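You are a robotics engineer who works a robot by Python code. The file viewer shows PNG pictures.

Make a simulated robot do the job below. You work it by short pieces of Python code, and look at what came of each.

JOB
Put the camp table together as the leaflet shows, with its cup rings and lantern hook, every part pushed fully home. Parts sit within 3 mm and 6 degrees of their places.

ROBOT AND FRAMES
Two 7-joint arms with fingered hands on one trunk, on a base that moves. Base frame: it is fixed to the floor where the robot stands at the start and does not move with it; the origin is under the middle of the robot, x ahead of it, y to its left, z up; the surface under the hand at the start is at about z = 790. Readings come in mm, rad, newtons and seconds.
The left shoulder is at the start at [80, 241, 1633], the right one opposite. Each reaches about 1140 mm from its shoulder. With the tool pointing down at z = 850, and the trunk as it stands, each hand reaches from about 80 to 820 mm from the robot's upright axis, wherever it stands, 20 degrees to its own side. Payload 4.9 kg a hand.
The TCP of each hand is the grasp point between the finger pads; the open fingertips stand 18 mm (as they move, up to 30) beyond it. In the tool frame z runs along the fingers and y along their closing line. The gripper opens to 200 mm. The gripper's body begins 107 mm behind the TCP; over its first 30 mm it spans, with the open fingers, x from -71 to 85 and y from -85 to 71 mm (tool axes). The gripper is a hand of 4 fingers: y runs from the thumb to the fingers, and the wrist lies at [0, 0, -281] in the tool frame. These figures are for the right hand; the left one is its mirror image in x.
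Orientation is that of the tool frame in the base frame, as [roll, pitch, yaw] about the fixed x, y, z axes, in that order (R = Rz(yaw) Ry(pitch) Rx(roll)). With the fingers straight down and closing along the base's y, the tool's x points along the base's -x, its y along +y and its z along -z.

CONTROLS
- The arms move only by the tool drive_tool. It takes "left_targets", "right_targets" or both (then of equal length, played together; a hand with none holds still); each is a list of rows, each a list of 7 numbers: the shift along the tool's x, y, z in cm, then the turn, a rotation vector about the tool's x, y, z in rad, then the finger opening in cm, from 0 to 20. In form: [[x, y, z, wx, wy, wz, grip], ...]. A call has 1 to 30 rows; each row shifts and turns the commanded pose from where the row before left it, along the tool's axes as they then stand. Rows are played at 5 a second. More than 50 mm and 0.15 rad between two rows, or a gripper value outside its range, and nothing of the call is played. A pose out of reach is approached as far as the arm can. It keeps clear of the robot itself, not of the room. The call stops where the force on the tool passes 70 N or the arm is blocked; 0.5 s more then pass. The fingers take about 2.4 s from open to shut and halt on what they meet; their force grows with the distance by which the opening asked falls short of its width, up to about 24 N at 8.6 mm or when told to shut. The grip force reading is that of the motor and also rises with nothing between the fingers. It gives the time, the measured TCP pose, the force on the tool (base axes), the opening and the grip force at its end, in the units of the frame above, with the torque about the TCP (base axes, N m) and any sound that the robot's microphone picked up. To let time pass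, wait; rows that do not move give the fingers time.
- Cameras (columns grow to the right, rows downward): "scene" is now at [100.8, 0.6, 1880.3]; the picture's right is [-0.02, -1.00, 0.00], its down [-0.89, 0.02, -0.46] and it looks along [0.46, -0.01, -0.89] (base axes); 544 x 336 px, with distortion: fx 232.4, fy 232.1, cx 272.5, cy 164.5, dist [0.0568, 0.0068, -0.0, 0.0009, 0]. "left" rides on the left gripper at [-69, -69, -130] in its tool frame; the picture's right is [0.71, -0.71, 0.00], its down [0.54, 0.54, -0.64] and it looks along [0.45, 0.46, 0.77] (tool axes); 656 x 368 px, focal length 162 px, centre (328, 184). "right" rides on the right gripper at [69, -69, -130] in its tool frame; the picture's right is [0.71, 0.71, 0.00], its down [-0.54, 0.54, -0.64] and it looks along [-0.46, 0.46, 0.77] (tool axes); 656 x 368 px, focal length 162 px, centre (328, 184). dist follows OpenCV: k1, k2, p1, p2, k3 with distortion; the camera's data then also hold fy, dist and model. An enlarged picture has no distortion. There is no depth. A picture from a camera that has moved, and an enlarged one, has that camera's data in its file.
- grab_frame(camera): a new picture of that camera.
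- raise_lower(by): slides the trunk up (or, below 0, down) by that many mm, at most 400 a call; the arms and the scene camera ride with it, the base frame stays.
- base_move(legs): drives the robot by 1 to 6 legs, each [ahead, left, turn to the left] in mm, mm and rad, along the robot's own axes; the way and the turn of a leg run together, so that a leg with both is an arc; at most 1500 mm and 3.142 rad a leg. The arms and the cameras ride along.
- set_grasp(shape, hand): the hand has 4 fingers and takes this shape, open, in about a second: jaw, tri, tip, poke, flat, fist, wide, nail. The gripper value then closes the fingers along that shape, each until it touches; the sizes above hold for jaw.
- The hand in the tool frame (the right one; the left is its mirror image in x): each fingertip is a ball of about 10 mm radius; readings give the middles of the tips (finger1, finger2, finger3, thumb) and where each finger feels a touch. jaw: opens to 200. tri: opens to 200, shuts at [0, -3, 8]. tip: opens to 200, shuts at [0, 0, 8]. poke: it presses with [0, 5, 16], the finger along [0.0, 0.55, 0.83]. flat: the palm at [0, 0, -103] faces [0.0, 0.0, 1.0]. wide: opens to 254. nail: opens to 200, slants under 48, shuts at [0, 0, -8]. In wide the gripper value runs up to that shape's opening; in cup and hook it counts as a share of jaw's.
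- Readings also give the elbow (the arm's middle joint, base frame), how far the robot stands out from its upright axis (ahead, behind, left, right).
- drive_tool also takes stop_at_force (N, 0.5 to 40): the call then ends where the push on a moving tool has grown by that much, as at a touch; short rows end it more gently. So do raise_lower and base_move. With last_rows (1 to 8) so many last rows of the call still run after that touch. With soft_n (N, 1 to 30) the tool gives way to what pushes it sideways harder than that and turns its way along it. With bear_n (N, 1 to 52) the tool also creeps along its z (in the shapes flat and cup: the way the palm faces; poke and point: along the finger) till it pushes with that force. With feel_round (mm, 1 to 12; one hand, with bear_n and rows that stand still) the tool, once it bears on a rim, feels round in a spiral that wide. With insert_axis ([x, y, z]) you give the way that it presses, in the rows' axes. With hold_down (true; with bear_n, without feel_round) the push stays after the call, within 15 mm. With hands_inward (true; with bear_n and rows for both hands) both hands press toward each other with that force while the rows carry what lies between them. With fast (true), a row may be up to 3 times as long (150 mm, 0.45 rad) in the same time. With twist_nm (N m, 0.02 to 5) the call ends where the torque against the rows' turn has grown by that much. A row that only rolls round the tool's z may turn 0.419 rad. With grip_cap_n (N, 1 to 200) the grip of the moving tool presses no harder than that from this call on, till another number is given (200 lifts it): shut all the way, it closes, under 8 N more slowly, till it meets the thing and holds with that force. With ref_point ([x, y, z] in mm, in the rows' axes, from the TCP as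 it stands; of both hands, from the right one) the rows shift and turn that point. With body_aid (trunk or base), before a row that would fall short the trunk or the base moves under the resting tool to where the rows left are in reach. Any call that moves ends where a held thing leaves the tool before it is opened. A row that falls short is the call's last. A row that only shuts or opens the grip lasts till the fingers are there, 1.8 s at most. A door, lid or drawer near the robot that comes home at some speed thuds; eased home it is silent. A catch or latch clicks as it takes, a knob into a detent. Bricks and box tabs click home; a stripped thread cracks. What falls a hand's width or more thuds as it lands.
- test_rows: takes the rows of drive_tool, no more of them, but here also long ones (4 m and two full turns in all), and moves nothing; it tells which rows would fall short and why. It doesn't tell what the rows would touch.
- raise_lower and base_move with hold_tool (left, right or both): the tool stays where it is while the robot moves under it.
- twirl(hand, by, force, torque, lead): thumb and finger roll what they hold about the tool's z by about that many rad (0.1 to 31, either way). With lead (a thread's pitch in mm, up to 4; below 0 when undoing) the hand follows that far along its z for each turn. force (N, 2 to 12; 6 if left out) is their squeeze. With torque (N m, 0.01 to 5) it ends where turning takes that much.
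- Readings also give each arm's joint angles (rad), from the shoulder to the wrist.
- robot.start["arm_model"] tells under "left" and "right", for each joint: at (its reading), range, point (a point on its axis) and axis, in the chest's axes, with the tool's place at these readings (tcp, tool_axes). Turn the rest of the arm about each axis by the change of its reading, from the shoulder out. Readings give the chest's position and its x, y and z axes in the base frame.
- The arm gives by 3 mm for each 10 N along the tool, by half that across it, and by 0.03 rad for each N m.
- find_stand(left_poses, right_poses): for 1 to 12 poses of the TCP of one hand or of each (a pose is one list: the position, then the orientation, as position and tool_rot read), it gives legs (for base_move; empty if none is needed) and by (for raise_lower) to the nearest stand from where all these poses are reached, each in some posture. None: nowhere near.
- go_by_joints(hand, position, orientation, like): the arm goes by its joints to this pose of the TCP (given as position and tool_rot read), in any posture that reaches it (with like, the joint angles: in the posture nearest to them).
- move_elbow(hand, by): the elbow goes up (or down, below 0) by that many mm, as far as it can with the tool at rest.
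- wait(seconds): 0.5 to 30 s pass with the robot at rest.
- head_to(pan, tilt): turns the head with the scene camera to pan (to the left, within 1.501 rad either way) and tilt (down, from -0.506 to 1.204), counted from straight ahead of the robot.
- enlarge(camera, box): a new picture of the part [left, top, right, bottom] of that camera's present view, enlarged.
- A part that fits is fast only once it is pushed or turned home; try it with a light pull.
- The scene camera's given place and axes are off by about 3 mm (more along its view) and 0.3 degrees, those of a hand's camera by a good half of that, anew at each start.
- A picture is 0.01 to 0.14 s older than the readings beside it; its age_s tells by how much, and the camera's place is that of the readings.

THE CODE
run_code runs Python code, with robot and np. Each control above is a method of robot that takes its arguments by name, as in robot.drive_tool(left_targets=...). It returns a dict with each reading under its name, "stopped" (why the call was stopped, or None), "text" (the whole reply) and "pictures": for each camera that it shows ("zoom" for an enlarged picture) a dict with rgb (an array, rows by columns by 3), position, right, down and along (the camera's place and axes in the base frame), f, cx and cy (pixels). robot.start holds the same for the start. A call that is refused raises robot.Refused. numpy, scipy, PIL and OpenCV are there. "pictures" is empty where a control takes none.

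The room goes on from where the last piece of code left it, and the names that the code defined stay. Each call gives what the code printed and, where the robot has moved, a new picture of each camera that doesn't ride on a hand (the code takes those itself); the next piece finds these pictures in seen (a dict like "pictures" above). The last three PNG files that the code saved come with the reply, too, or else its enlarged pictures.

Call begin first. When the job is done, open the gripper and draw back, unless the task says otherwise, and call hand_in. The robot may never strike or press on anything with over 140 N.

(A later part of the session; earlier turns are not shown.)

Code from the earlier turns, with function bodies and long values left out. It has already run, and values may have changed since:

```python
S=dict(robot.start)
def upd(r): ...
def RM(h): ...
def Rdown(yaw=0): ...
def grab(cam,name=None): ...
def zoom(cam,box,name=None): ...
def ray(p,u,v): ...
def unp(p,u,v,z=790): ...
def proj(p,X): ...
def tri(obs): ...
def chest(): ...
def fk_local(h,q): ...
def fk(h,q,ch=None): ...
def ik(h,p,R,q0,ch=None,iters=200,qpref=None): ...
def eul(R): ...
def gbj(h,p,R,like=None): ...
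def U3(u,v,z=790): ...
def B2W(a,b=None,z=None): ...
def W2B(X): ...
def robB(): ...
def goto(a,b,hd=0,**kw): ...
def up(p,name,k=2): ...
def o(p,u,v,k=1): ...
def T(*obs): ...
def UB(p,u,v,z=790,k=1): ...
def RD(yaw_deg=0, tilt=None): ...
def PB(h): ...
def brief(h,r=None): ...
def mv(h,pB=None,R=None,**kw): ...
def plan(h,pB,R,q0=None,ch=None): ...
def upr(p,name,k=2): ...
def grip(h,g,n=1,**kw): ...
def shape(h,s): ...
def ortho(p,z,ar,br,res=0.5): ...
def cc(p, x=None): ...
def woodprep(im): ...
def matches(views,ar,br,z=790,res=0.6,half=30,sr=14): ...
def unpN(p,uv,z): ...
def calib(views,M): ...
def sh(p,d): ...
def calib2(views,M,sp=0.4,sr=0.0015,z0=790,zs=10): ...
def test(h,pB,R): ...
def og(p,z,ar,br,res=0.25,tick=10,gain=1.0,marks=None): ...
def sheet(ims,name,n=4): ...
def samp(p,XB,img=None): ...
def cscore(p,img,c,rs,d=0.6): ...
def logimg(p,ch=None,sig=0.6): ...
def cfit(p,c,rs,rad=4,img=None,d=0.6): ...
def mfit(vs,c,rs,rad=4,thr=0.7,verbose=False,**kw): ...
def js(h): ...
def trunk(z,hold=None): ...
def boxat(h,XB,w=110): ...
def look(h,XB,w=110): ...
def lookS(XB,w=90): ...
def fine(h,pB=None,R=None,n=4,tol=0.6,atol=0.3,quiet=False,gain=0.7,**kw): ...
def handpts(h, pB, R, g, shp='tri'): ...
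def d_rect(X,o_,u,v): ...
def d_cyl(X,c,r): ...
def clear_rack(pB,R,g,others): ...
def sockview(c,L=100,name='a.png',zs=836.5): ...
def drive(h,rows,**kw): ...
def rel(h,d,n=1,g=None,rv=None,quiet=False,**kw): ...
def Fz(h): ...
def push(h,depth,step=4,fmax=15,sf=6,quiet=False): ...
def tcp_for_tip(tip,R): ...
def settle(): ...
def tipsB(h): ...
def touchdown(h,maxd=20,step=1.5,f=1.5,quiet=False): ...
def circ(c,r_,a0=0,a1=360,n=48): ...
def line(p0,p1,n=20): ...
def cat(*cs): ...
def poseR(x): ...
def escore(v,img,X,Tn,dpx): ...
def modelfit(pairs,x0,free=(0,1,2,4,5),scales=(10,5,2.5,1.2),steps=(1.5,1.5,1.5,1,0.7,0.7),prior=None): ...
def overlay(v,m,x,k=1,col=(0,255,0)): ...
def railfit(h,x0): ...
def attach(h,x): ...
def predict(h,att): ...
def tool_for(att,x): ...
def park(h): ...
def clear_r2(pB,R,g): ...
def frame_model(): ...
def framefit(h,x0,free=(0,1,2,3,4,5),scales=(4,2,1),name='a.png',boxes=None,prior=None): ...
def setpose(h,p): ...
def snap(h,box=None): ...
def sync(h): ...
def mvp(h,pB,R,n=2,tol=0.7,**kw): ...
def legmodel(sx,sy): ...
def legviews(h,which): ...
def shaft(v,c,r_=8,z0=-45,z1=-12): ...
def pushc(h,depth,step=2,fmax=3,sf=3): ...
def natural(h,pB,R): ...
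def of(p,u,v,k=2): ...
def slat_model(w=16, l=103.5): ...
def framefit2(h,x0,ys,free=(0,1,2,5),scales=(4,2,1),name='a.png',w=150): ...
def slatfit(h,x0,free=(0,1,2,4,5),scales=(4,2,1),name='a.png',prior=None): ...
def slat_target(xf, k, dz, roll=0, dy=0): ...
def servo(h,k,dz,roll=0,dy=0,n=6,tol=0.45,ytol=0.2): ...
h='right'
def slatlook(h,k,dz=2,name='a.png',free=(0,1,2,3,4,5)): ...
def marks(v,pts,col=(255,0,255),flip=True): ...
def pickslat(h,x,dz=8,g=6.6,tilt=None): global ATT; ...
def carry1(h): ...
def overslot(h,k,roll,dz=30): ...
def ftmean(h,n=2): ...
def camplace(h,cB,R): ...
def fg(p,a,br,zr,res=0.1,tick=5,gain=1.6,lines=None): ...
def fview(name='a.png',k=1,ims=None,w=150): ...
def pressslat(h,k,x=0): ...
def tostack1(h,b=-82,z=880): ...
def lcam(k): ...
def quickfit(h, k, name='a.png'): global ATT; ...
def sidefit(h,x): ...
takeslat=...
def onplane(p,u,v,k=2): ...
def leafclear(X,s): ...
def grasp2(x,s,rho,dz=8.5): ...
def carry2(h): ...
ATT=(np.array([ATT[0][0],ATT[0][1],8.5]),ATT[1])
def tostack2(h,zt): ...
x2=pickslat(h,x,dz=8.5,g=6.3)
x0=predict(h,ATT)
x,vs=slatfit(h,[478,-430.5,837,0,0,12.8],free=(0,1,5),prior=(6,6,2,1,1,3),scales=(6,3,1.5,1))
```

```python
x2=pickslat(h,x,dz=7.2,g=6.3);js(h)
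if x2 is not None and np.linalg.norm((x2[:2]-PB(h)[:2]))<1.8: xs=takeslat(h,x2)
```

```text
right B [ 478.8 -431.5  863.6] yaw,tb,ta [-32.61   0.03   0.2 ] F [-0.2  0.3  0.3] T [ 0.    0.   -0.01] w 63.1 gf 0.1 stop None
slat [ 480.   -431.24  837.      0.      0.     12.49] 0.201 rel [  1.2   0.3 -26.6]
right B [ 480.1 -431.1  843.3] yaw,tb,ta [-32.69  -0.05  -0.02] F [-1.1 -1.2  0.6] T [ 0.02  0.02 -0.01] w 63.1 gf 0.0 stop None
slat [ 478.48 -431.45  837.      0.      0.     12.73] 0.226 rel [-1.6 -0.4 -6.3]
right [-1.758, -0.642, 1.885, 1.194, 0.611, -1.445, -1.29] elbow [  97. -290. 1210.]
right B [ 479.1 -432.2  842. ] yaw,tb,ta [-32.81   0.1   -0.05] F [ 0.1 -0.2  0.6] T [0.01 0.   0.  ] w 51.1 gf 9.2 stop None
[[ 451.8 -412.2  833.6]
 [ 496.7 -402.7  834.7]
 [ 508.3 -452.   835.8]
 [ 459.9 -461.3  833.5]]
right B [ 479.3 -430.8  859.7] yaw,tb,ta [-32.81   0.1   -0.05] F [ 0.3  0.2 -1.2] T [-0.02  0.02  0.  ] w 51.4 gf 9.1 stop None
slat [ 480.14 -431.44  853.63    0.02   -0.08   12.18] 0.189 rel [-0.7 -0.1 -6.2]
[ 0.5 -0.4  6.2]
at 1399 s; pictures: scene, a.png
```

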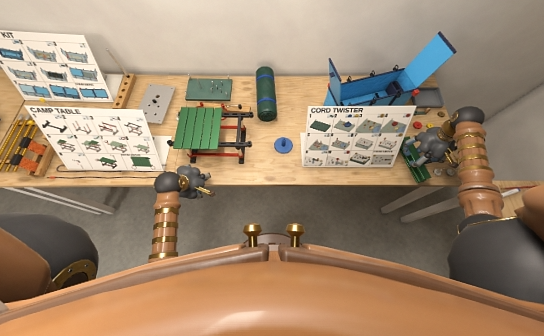

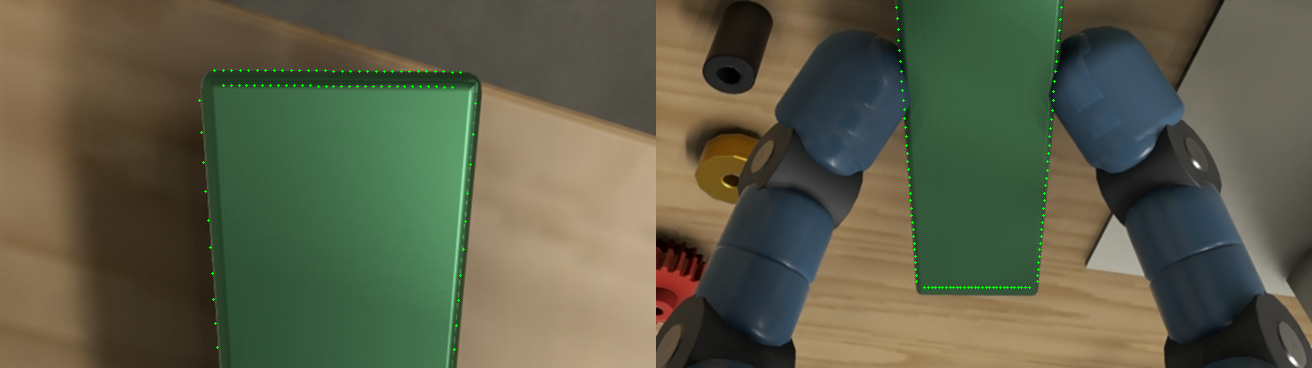

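```python
ATT=(np.array([ATT[0][0],ATT[0][1],5.8]),ATT[1])
carry2(h);lcam(5);overslot(h,5,15);js(h)
xs,xf=servo(h,5,12.5,15,-3.9,tol=0.55,ytol=0.35,n=5)
sheet([fview(k=5)],'b.png',1)
```

```text
right [-1.342, 0.522, 1.136, 1.737, -0.506, -1.922, -0.634] elbow [  98.  198. 1180.]
right B [576.7 417.3 991.3] yaw,tb,ta [-45.57  -0.17  14.93] F [-0.7 -0.2  0.2] T [-0.01  0.01 -0.02] w 52.6 gf 9.2 stop None
right [-1.173, 0.763, 1.082, 1.293, -0.401, -1.639, -0.609] elbow [ 168.  257. 1251.]
  slat-home [ 0.8  -0.05 31.2 ] roll,pitch [14.93  0.22] dyaw -0.11 | frame [576.6 473.6 946.    0.    0.   -0.7] s 0.24 0.2
  slat-home [ 0.48 -3.89 11.93] roll,pitch [14.85 -0.23] dyaw -0.09 | frame [576.8 472.7 946.5   0.    0.   -0.8] s 0.22 0.2
at 1418 s; pictures: scene, a.png, b.png
```

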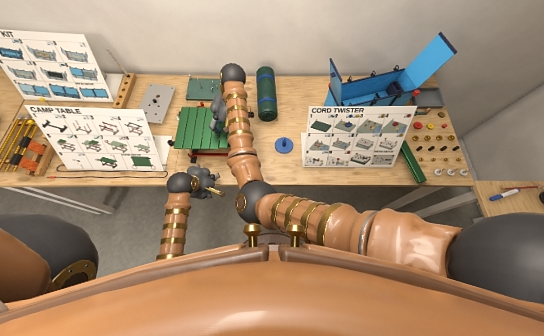

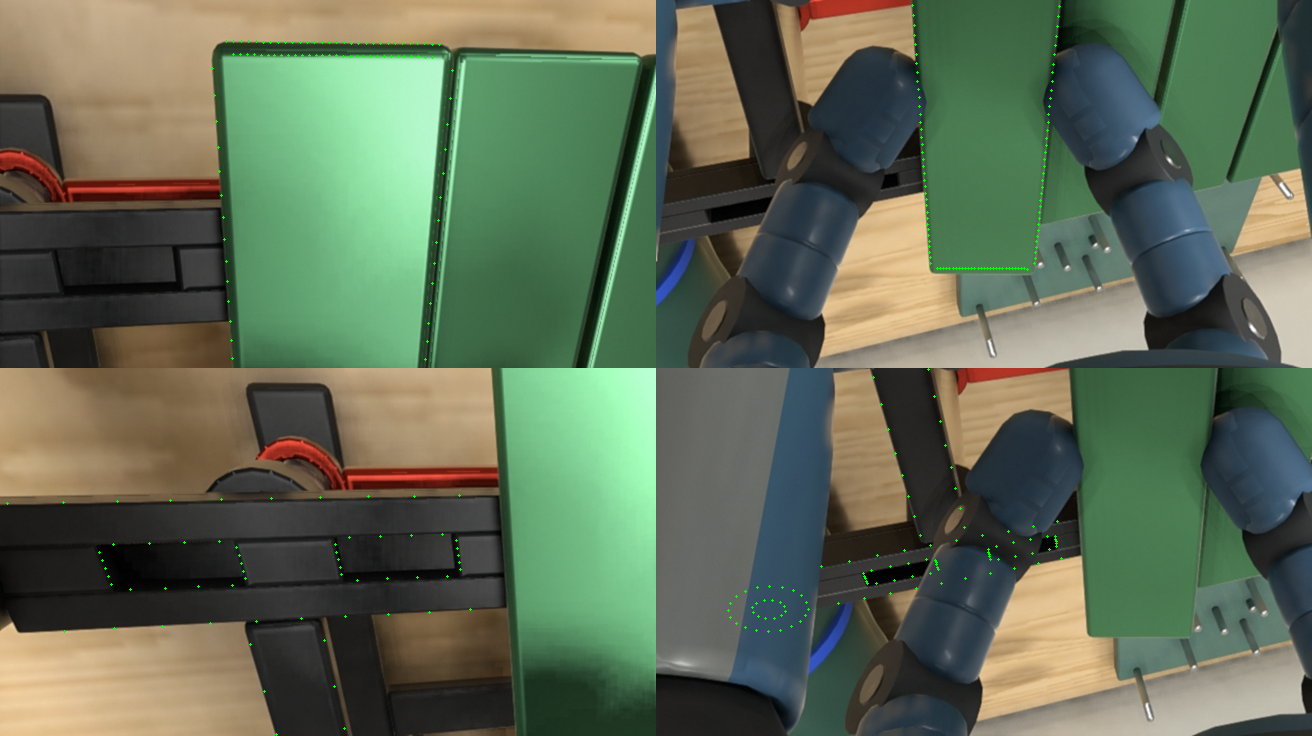

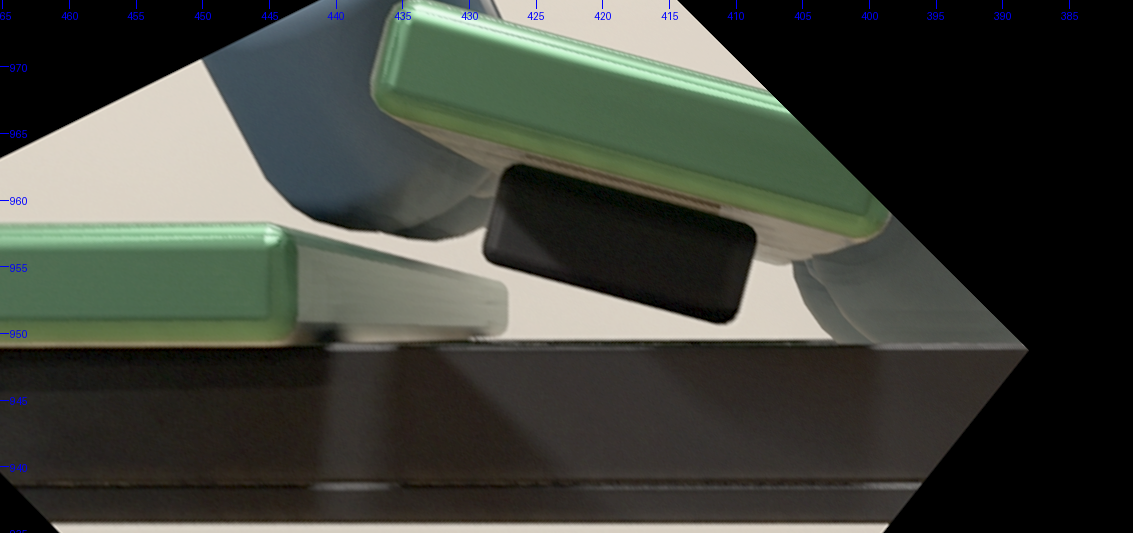

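```python
rel(h,[-0.3,0,0.5],1,rv=[0,0.8,0]);i1=fview(k=5)
pushc(h,5.5,step=1.1,fmax=1.5,sf=2.5);xs,xf=quickfit(h,5)
sheet([i1,fview(k=5)],'b.png',1)
```

```text
right B [576.5 415.4 973.4] yaw,tb,ta [-45.84   0.42  14.69] F [0.3 0.5 0.3] T [ 0.04 -0.01 -0.02] w 51.0 gf 9.1 stop None
  z [576.8 414.  972.5] F [-0.1  0.4  0.4] T [-0.   -0.02 -0.02] 
  z [575.9 413.5 969.8] F [-0.  -0.5 -0.6] T [-0.01 -0.01  0.01] 
  z [576.3 413.2 968.7] F [ 0.3 -0.2 -0.8] T [-0.01  0.03  0.03] 
  z [576.3 413.2 968.2] F [-0.1  0.3 -0.5] T [ 0.01  0.03 -0.01] STOP
  slat-home [ 0.05 -2.81  9.01] roll,pitch [14.71  0.72] dyaw -0.1 | frame [576.7 473.5 945.7   0.    0.   -0.8] s 0.23 0.19
at 1422 s; pictures: scene, a.png, b.png
```

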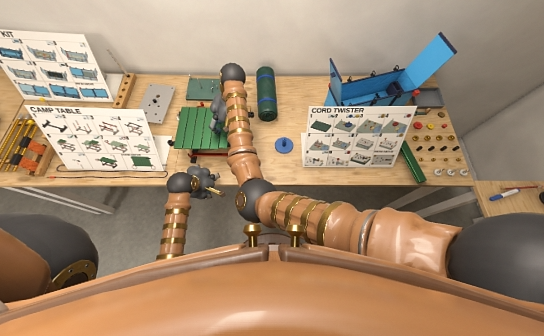

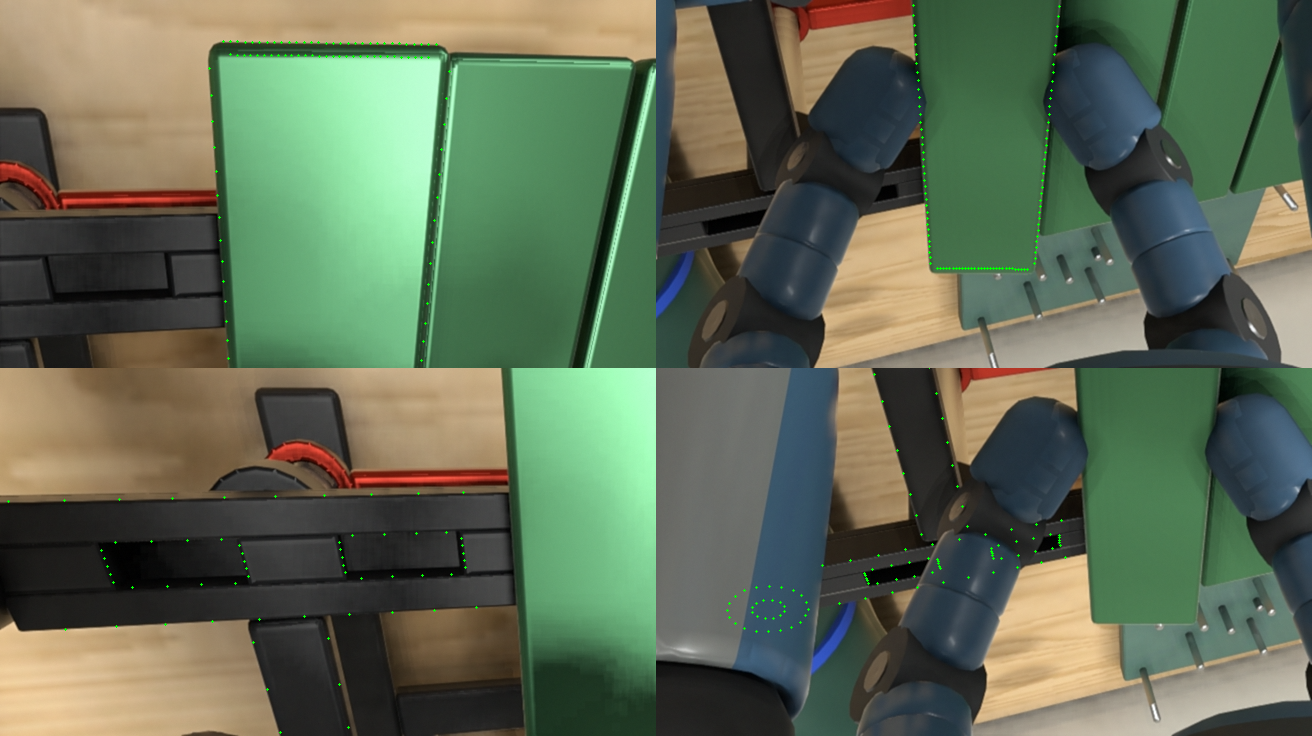

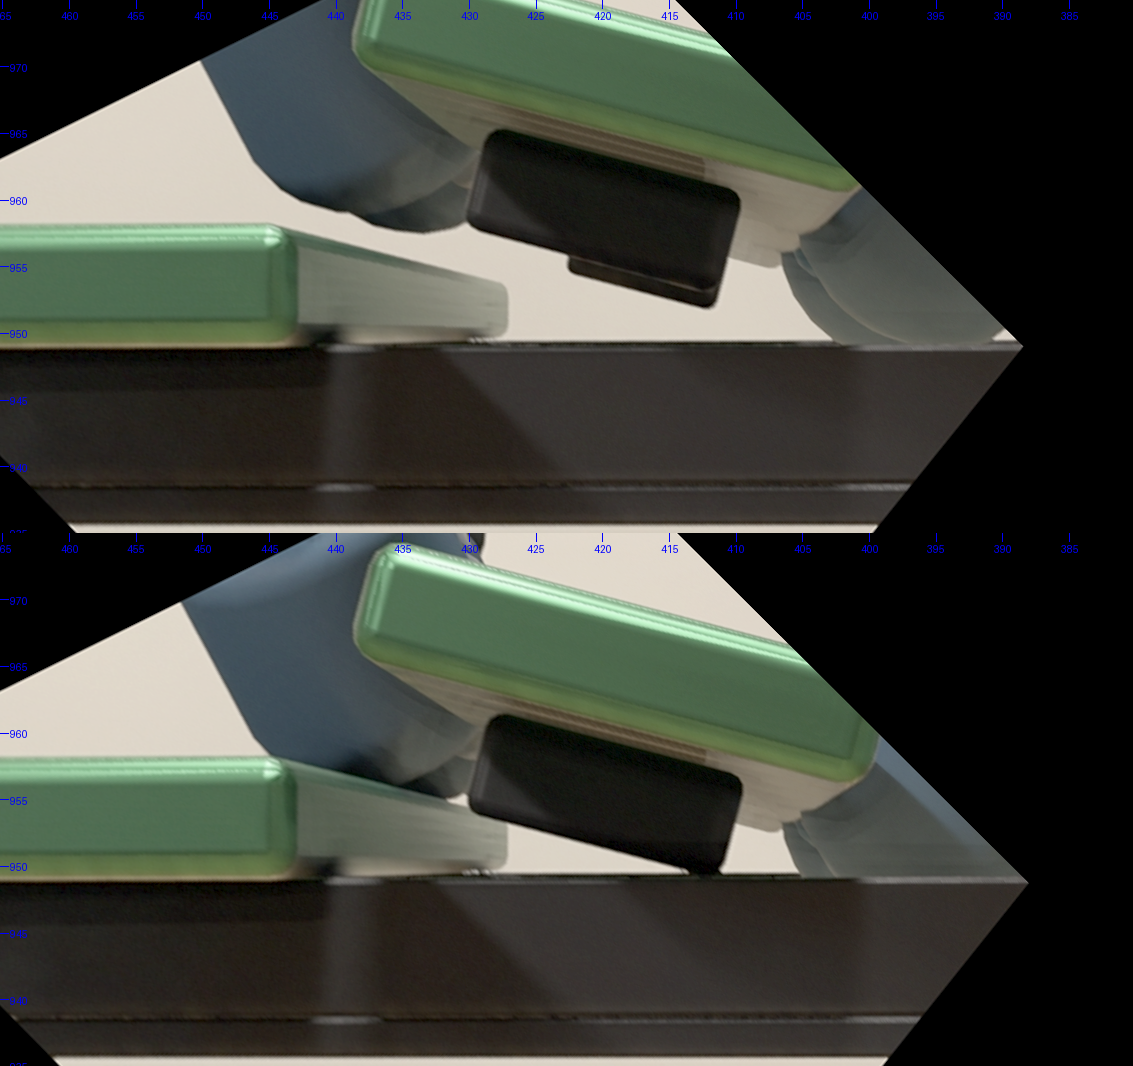

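```python
rel(h,[0,-2.1,0.6],2,rv=[2.5,-0.2,0]);xs,xf=quickfit(h,5)
pushc(h,3,step=1.0,fmax=1.5,sf=2.5);xs,xf=quickfit(h,5)
sheet([fview(k=5)],'b.png',1)
```

```text
right B [575.8 412.2 967.9] yaw,tb,ta [-45.7    0.14  17.46] F [ 0.   0.3 -1. ] T [0. 0. 0.] w 51.5 gf 9.1 stop None
  slat-home [ 0.35 -4.05  9.44] roll,pitch [17.33  0.45] dyaw -0.24 | frame [576.  473.4 946.7   0.    0.   -0.8] s 0.22 0.19
  z [576.2 410.2 967.7] F [-0.7  0.3  0.2] T [0.01 0.02 0.  ] 
  z [577.8 410.6 967.8] F [-0.4 -0.4  1.9] T [ 0.01 -0.04  0.02] 
  slat-home [ 0.29 -4.83  7.99] roll,pitch [17.44  0.36] dyaw 0.1 | frame [577.9 473.3 946.4   0.    0.   -0.8] s 0.21 0.19
at 1425 s; pictures: scene, a.png, b.png
```

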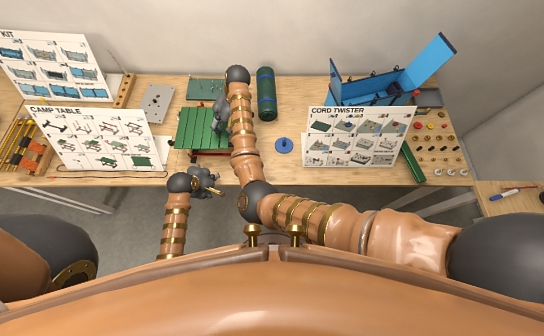

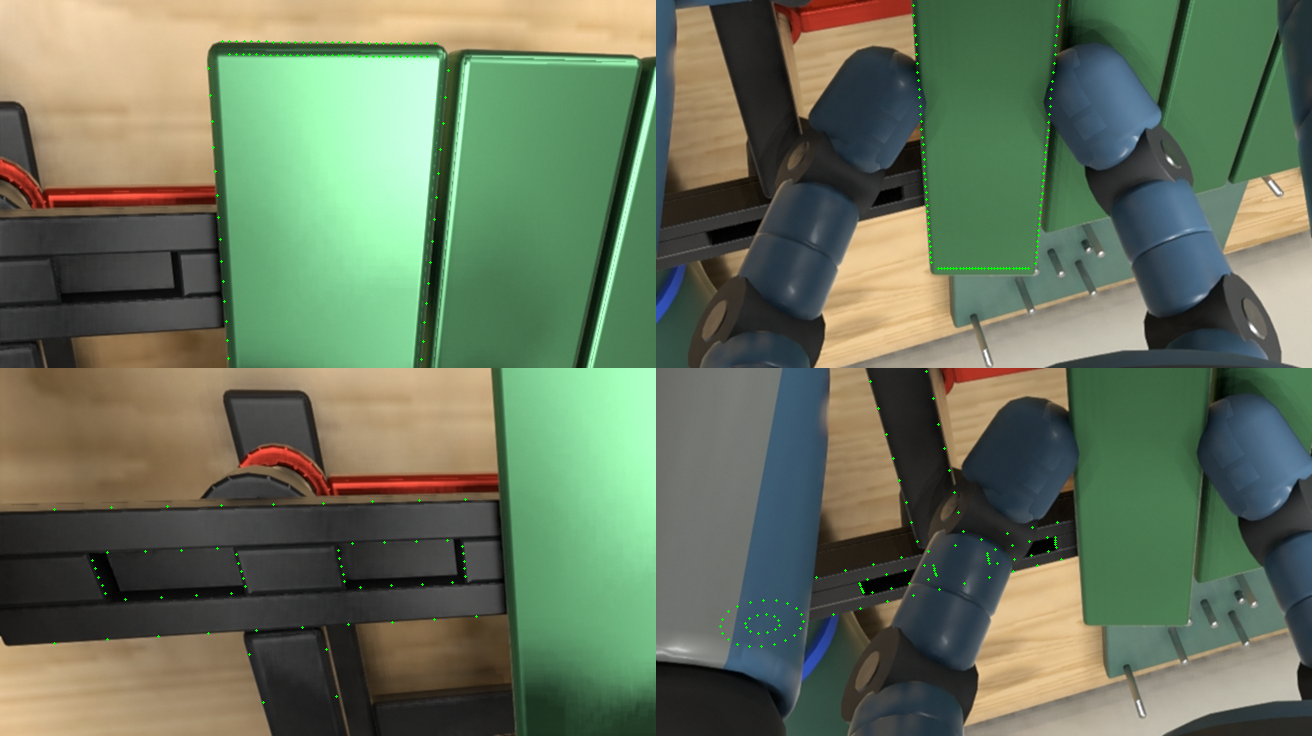

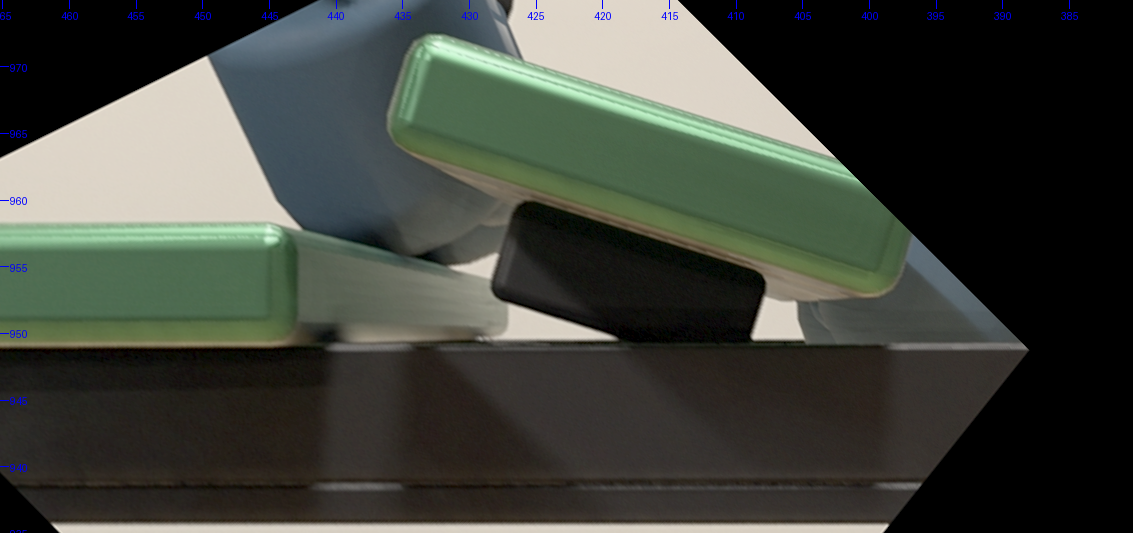

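```python
rel(h,[0,0.3,0.2],1,quiet=True);grip(h,6.4,4);rel(h,[0,0,14],2);sheet([fview(k=5)],'b.png',1)
```

```text
right B [576.4 410.9 981.4] yaw,tb,ta [-45.7    0.14  17.46] F [ 0.7 -0.6  0.4] T [ 0.02 -0.02 -0.01] w 64.5 gf 0.0 stop None
at 1428 s; pictures: scene, b.png
```

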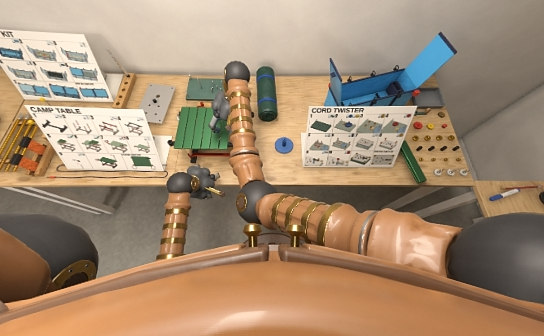

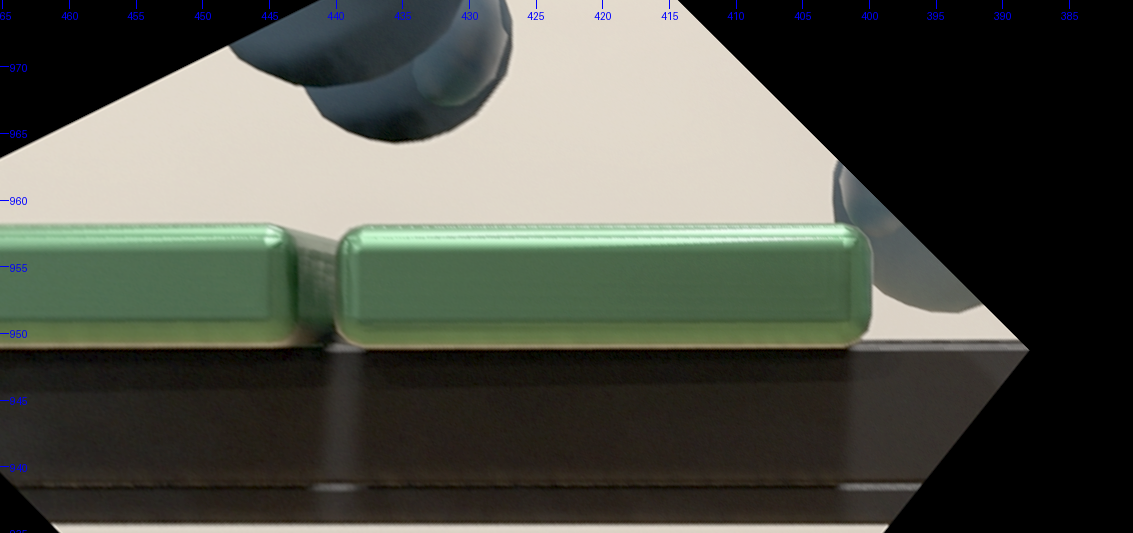

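```python
print(pressslat(h,5));js(h)
x=tostack2(h,821)
```

```text
right B [576.5 417.2 977.9] yaw,tb,ta [-46.03  -0.19  -0.05] F [ 0.1  0.2 -0.3] T [-0.02 -0.05  0.  ] w 5.1 gf 0.0 stop None
  z [575.8 417.3 978.1] F [-0.3  0.6  0.5]
  z [575.9 417.2 975.7] F [-0.2  0.3 -0.5]
  z [576.2 417.8 976.7] F [0.4 0.  1.2]
  >> heard: snap
  z [576.5 417.8 976.5] F [-1.8 -0.4  5.7]
  z [576.6 417.  975. ] F [-0.8 -1.3  6.2]
  z [576.3 416.8 975.3] F [-2.9 -0.4 10. ]
['snap']
right [-1.136, 0.81, 0.946, 1.134, -0.63, -1.656, -0.466] elbow [ 183.  269. 1267.]
right [-0.014, 0.497, 1.176, 1.593, -0.461, -1.78, -2.093] elbow [ 231.  -59. 1173.]
right B [ 473.2 -438.8  874.1] yaw,tb,ta [-32.49   0.26   0.12] F [ 0.3 -0.1  0.1] T [-0.04 -0.   -0.01] w 64.5 gf 0.1 stop None
right [0.073, 0.571, 1.084, 1.276, -0.497, -1.567, -2.093] elbow [ 258.  -83. 1194.]
slat [ 480.19 -431.22  821.      0.      0.     12.62] 0.212 rel [  7.    7.6 -53.1]
clear 9.186239870245593
at 1453 s; pictures: scene, a.png
```

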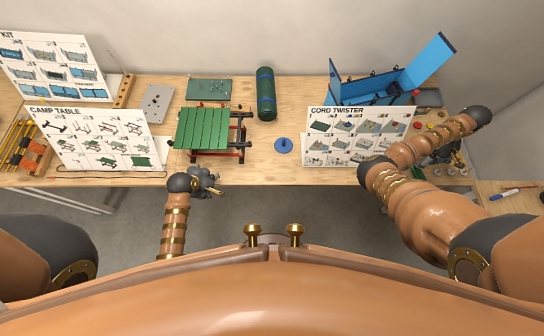

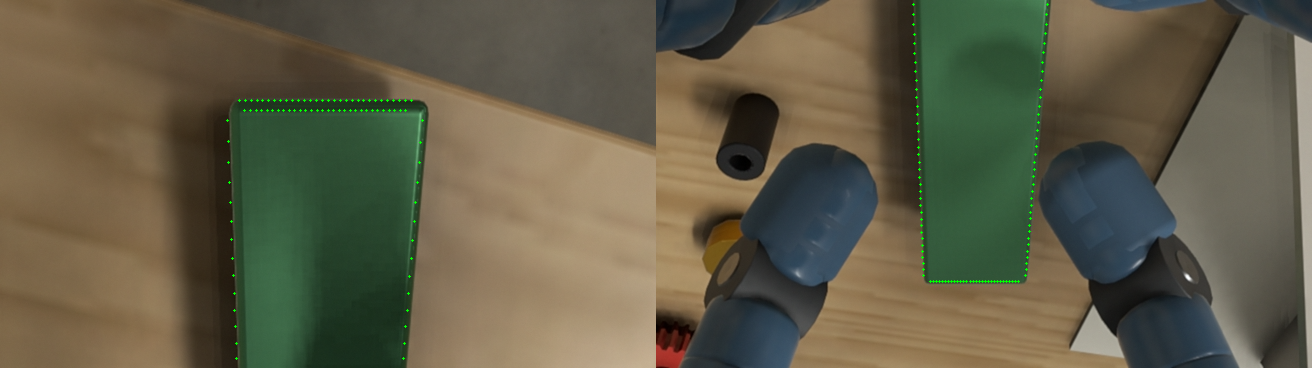

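```python
x2=pickslat(h,x,dz=8.3,g=6.3)
if x2 is not None and np.linalg.norm((x2[:2]-PB(h)[:2]))<1.8:
    slatfit(h,x2,free=(0,1,2,5),prior=(3,3,3,1,1,1),scales=(2,1),name=None)
    xs=takeslat(h,x2)
```

```text
right B [ 481.5 -431.1  849.2] yaw,tb,ta [-32.48  -0.2    0.23] F [-0.4 -0.2 -0.2] T [ 0.02  0.02 -0.04] w 64.5 gf 0.0 stop None
slat [ 480.15 -430.99  821.      0.      0.     12.57] 0.201 rel [ -1.3   0.1 -28.2]
right B [ 480.  -429.9  830.6] yaw,tb,ta [-32.4   -0.26   0.18] F [-0.2  0.4 -0.7] T [0.01 0.   0.01] w 64.5 gf 0.0 stop None
slat [ 479.14 -430.36  821.      0.      0.     12.65] 0.211 rel [-0.9 -0.5 -9.6]
slat [ 479.15 -430.37  821.43    0.      0.     12.63] 0.223 rel [-0.8 -0.5 -9.2]
right B [ 479.8 -430.2  830.5] yaw,tb,ta [-32.41  -0.16   0.14] F [-0.4  0.1  0.4] T [0.05 0.01 0.02] w 55.1 gf 8.8 stop None
[[ 453.3 -410.7  823.7]
 [ 495.6 -401.   824. ]
 [ 508.1 -448.9  824.6]
 [ 461.  -459.7  823.9]]
right B [ 479.3 -429.4  847. ] yaw,tb,ta [-32.41  -0.21   0.11] F [ 0.1 -0.1 -0.9] T [ 0.02  0.01 -0.01] w 55.0 gf 9.0 stop None
slat [ 479.52 -430.61  836.81   -0.12    0.05   12.84] 0.227 rel [-0.8 -1.  -9.6]
[ 0.2 -1.3  9.6]
at 1465 s; pictures: scene, a.png
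```

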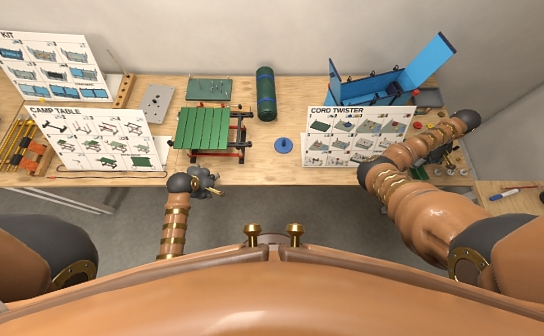

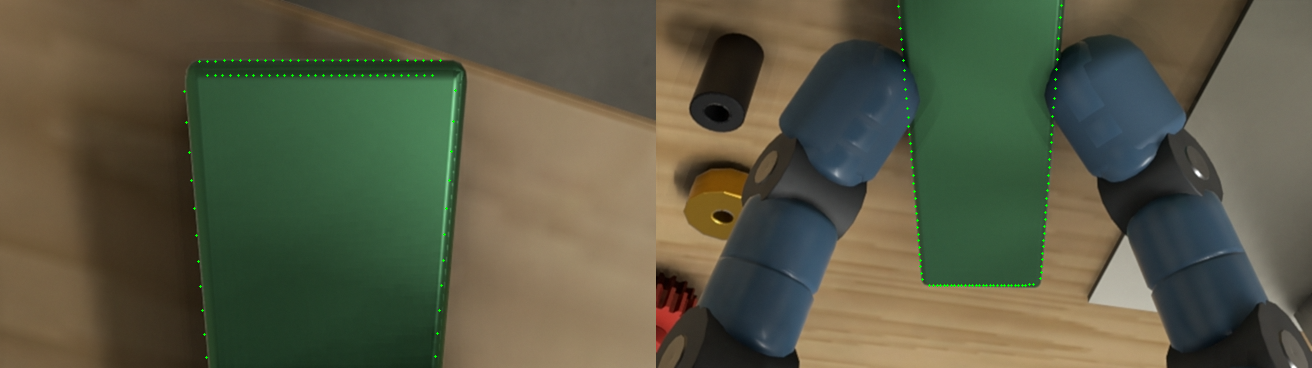

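```python
t0=np.array(S['right_fingertips']);upd(robot.wait(seconds=2));t1=np.array(S['right_fingertips']);print(np.abs(t1-t0).max())
if np.abs(t1-t0).max()<1.2:
    carry2(h);print(np.abs(np.array(S['right_fingertips'])-t0).max());lcam(6);overslot(h,6,10);js(h)
    xs,xf=servo(h,6,12,10,-2.6,tol=0.55,ytol=0.35,n=5)
    sheet([fview(k=6)],'b.png',1)
```

```text
1.0
right [-1.461, 0.869, 1.55, 1.731, -0.881, -1.684, -0.925] elbow [  87.  310. 1273.]
1.2000000000000002
right B [576.3 379.  993.8] yaw,tb,ta [-46.36  -0.84  10.08] F [-0.8 -0.1 -0.8] T [-0.01  0.02  0.01] w 54.5 gf 9.0 stop None
right [-1.279, 0.976, 1.475, 1.353, -0.791, -1.522, -0.833] elbow [ 153.  316. 1316.]
  slat-home [-0.31 -0.97 32.6 ] roll,pitch [ 9.94 -0.32] dyaw -0.06 | frame [576.8 473.8 945.8   0.    0.   -0.8] s 0.27 0.18
  slat-home [ 0.74 -3.13 10.76] roll,pitch [9.69 0.24] dyaw -0.19 | frame [577.8 471.7 945.8   0.    0.   -0.8] s 0.27 0.19
  slat-home [ 0.14 -2.74 10.85] roll,pitch [10.29 -0.27] dyaw -0.1 | frame [577.7 473.8 945.8   0.    0.   -0.8] s 0.28 0.2
at 1485 s; pictures: scene, a.png, b.png
```

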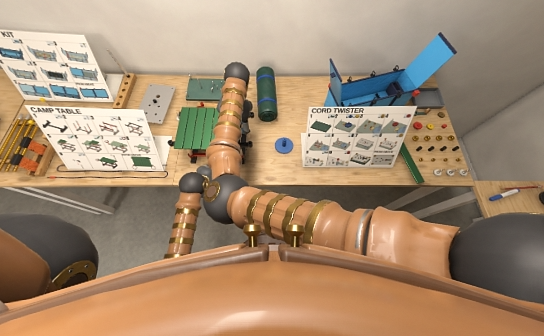

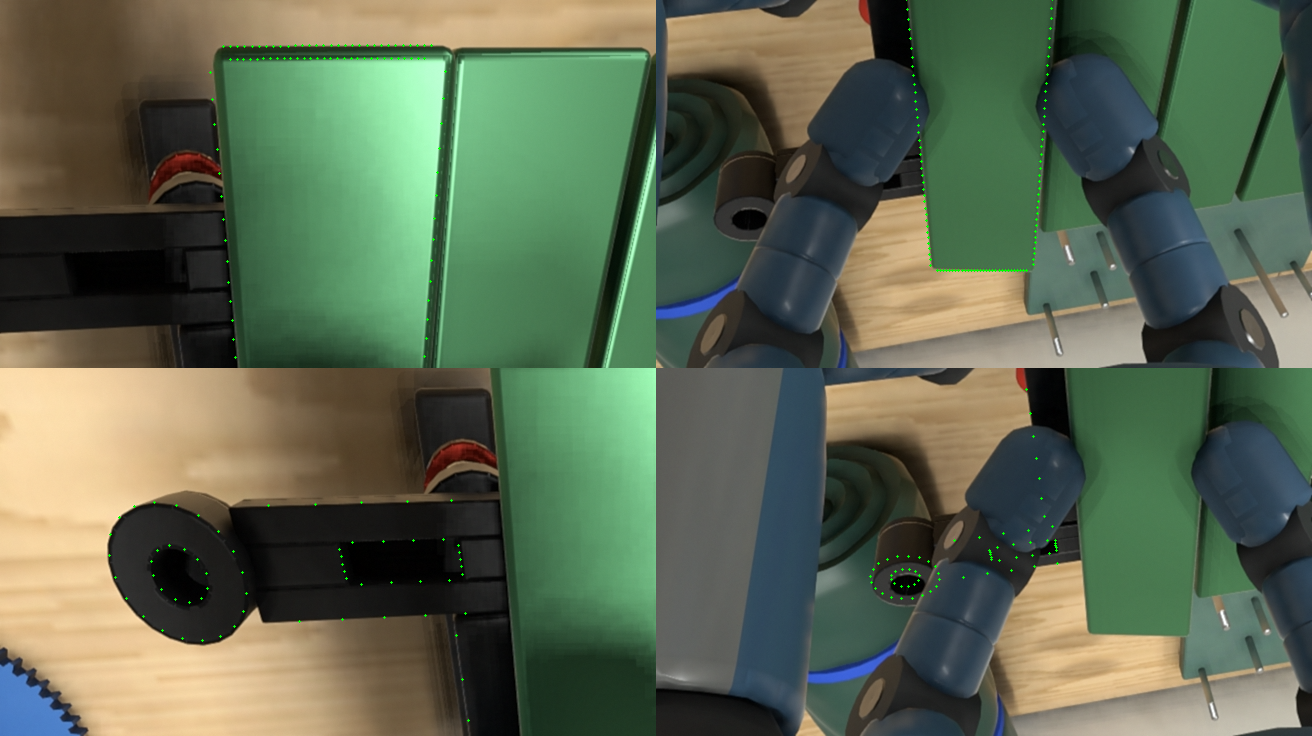

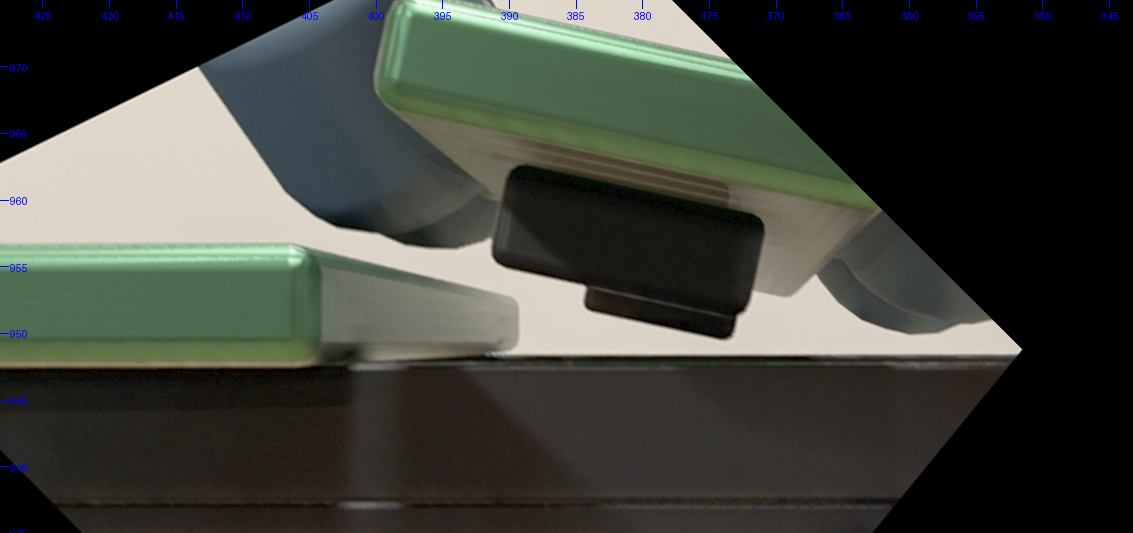

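```python
rel(h,[0,-0.4,0],1,rv=[0,-0.4,0.3])
pushc(h,7.5,step=1.25,fmax=1.5,sf=2.5);xs,xf=quickfit(h,6)
sheet([fview(k=6)],'b.png',1)
```

```text
right B [575.3 377.3 974.7] yaw,tb,ta [-46.05  -0.62  10.33] F [-1.5  0.1 -0.2] T [-0.    0.01 -0.01] w 54.5 gf 9.0 stop None
  z [574.9 377.8 974.8] F [ 0.   0.  -0.4] T [ 0.   -0.01 -0.03] 
  z [575.1 377.6 974.7] F [ 1.   0.7 -0.5] T [-0.   -0.06  0.01] 
  z [577.2 375.8 970.8] F [-1.1 -0.3  0.2] T [ 0.03 -0.01  0.  ] 
  z [577.  376.  970.5] F [-1.2 -0.4  0.5] T [-0.02 -0.03  0.02] 
  z [574.3 377.2 971. ] F [-1.1  1.5  0.2] T [ 0.01 -0.02 -0.02] STOP
  slat-home [ 0.09 -2.88  7.61] roll,pitch [10.08 -0.59] dyaw 0.32 | frame [575.1 473.6 945.8   0.    0.   -0.8] s 0.27 0.18
at 1490 s; pictures: scene, a.png, b.png
```

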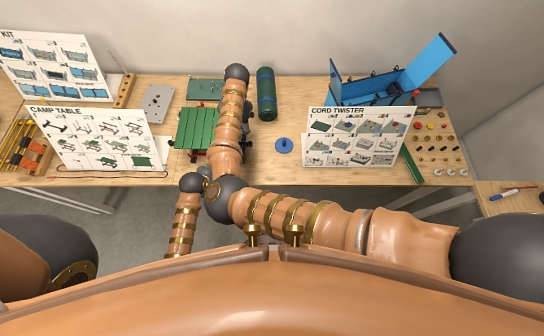

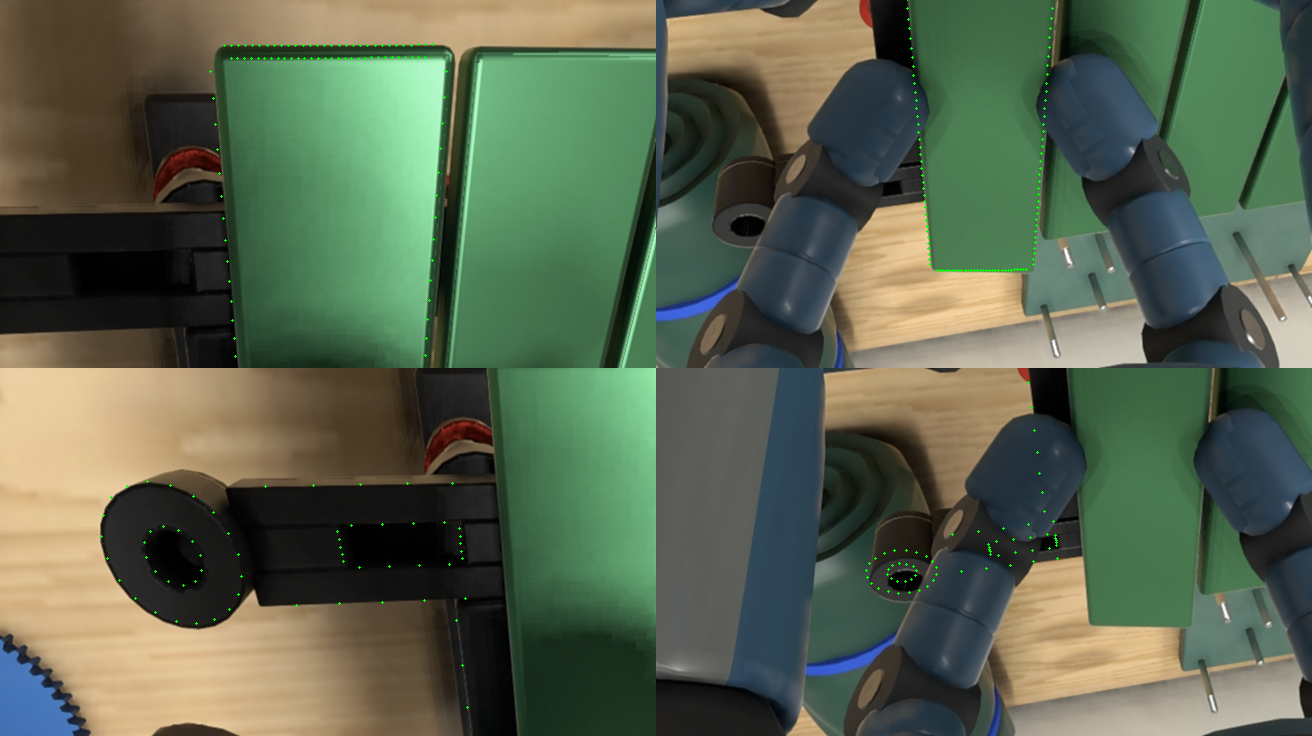

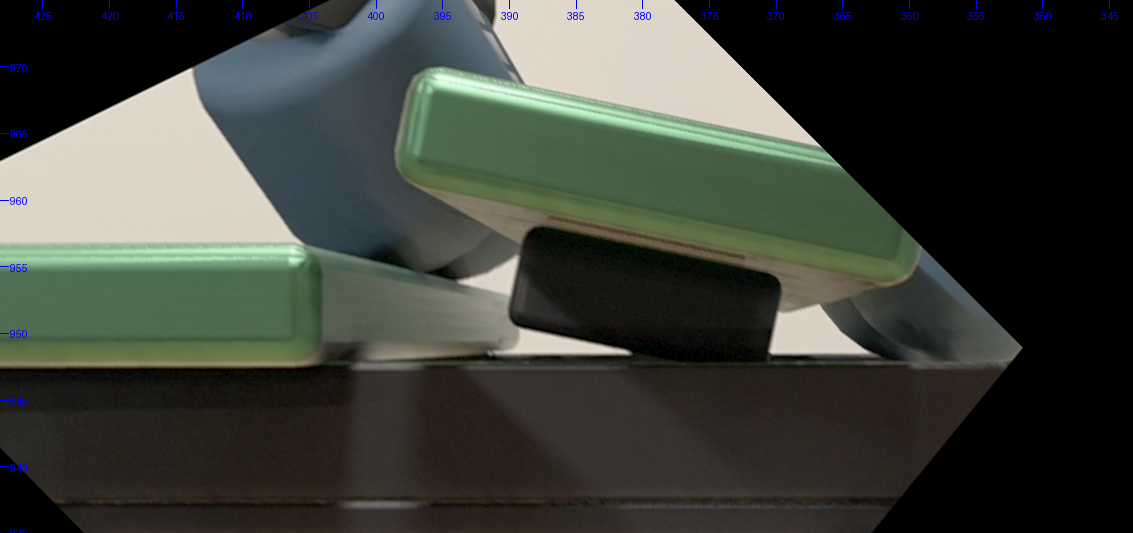

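```python
rel(h,[0,0.4,0],1,quiet=True);grip(h,6.3,4);brief(h);rel(h,[0,0,14],2);sheet([fview(k=6)],'b.png',1)
```

```text
right B [576.2 377.1 970.6] yaw,tb,ta [-45.85  -0.83  10.17] F [ 0.6 -0.2  0.8] T [ 0.01  0.01 -0.01] w 63.9 gf 0.0 stop None
right B [574.7 376.9 984.1] yaw,tb,ta [-45.82  -1.12  10.21] F [-0.5 -0.2 -0.4] T [ 0.01 -0.02  0.02] w 61.4 gf 0.0 stop None
at 1493 s; pictures: scene, b.png
```

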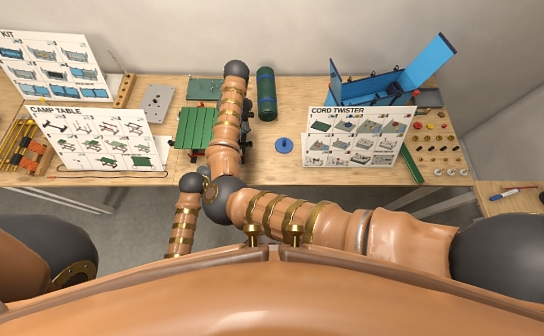

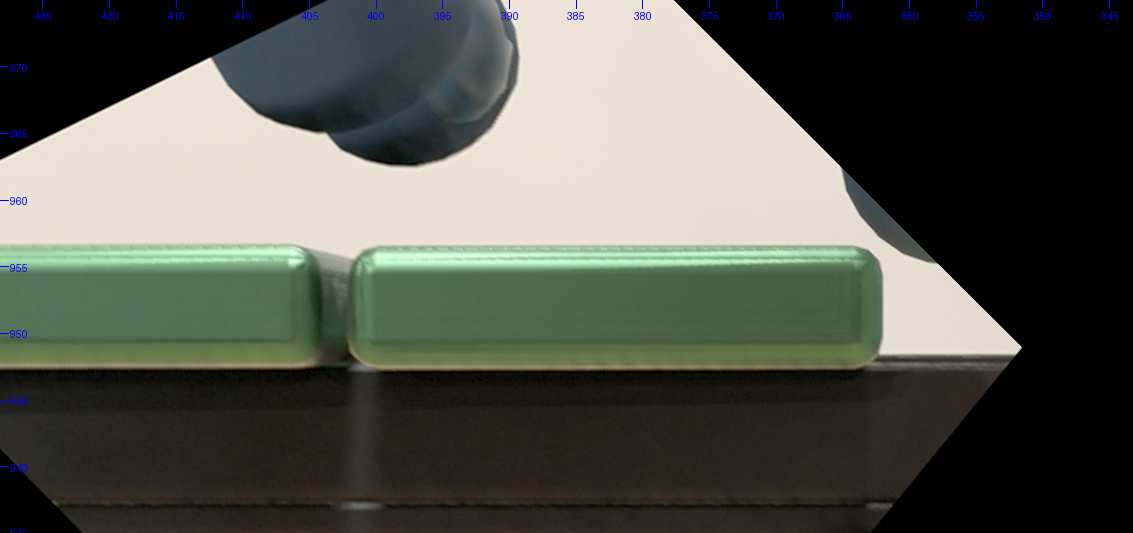

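```python
print(pressslat(h,6));js(h)
x=tostack2(h,805)
x2=pickslat(h,x,dz=8.3,g=6.3)
if x2 is not None and np.linalg.norm((x2[:2]-PB(h)[:2]))<1.8:
    slatfit(h,x2,free=(0,1,2,5),prior=(3,3,3,1,1,1),scales=(2,1),name=None)
    xs=takeslat(h,x2)
```

```text
right B [576.4 380.5 980.2] yaw,tb,ta [-45.82   0.25  -0.28] F [ 0.  -0.4 -0.1] T [-0.03  0.02  0.  ] w 7.5 gf 7.7 stop None
  z [574.6 380.4 978.2] F [ 0.5  0.2 -0.3]
  z [575.9 380.4 978.2] F [-0.   0.5  0.1]
  z [575.2 381.3 977.4] F [ 0.1  1.  -0.2]
  z [576.4 380.2 976. ] F [ 0.1 -0.5  0.1]
  >> heard: snap
  z [576.4 381.2 974.6] F [0.2 1.1 2.9]
  z [576.1 381.4 974.4] F [1.3 0.6 4.4]
  z [576.2 381.6 974.5] F [-0.  -0.3  6.4]
  z [576.4 380.9 974.9] F [ 0.5 -0.6 11.8]
['snap']
right [-1.251, 0.97, 1.372, 1.223, -0.946, -1.532, -0.7] elbow [ 164.  317. 1315.]
right [-0.019, 0.51, 1.183, 1.58, -0.476, -1.761, -2.1] elbow [ 239.  -62. 1182.]
right B [ 473.8 -436.7  856.7] yaw,tb,ta [-32.82   0.01   0.15] F [ 0.1  0.3 -0.6] T [ 0.   -0.01  0.02] w 63.1 gf 0.0 stop None
right [0.077, 0.574, 1.103, 1.229, -0.506, -1.52, -2.082] elbow [ 263.  -83. 1196.]
slat [ 479.74 -430.82  805.      0.      0.     12.63] 0.221 rel [  5.9   5.9 -51.7]
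clear 8.784690893515368
right B [ 480.1 -431.4  831.5] yaw,tb,ta [-32.27  -0.25  -0.32] F [-0.6 -0.1 -0.8] T [-0.01 -0.02  0.  ] w 63.1 gf 0.1 stop None
slat [ 479.58 -430.97  805.      0.      0.     12.67] 0.21 rel [ -0.5   0.4 -26.5]
right B [ 479.3 -431.2  813.4] yaw,tb,ta [-32.34   0.02  -0.09] F [-0.3 -1.  -0.2] T [ 0.02 -0.    0.02] w 63.1 gf 0.1 stop None
slat [ 479.1  -429.98  805.      0.      0.     12.65] 0.228 rel [-0.2  1.3 -8.4]
slat [ 479.1  -429.97  804.95    0.      0.     12.66] 0.228 rel [-0.2  1.3 -8.5]
right B [ 479.7 -432.3  813.5] yaw,tb,ta [-32.35   0.04   0.05] F [-0.2  0.   0.5] T [-0.01  0.02  0.  ] w 51.3 gf 9.4 stop None
[[ 450.2 -410.9  806.6]
 [ 497.5 -402.5  805.9]
 [ 506.7 -450.6  806.6]
 [ 461.8 -460.3  805.4]]
right B [ 480.8 -431.2  828.4] yaw,tb,ta [-32.35   0.05  -0.08] F [ 0.6  0.3 -0.3] T [-0.02  0.03 -0.03] w 51.4 gf 8.9 stop None
slat [ 481.11 -429.87  820.2     0.17   -0.06   12.54] 0.173 rel [ 0.8  1.6 -8.4]
[0.2 1.8 8.4]
at 1531 s; pictures: scene, a.png
```

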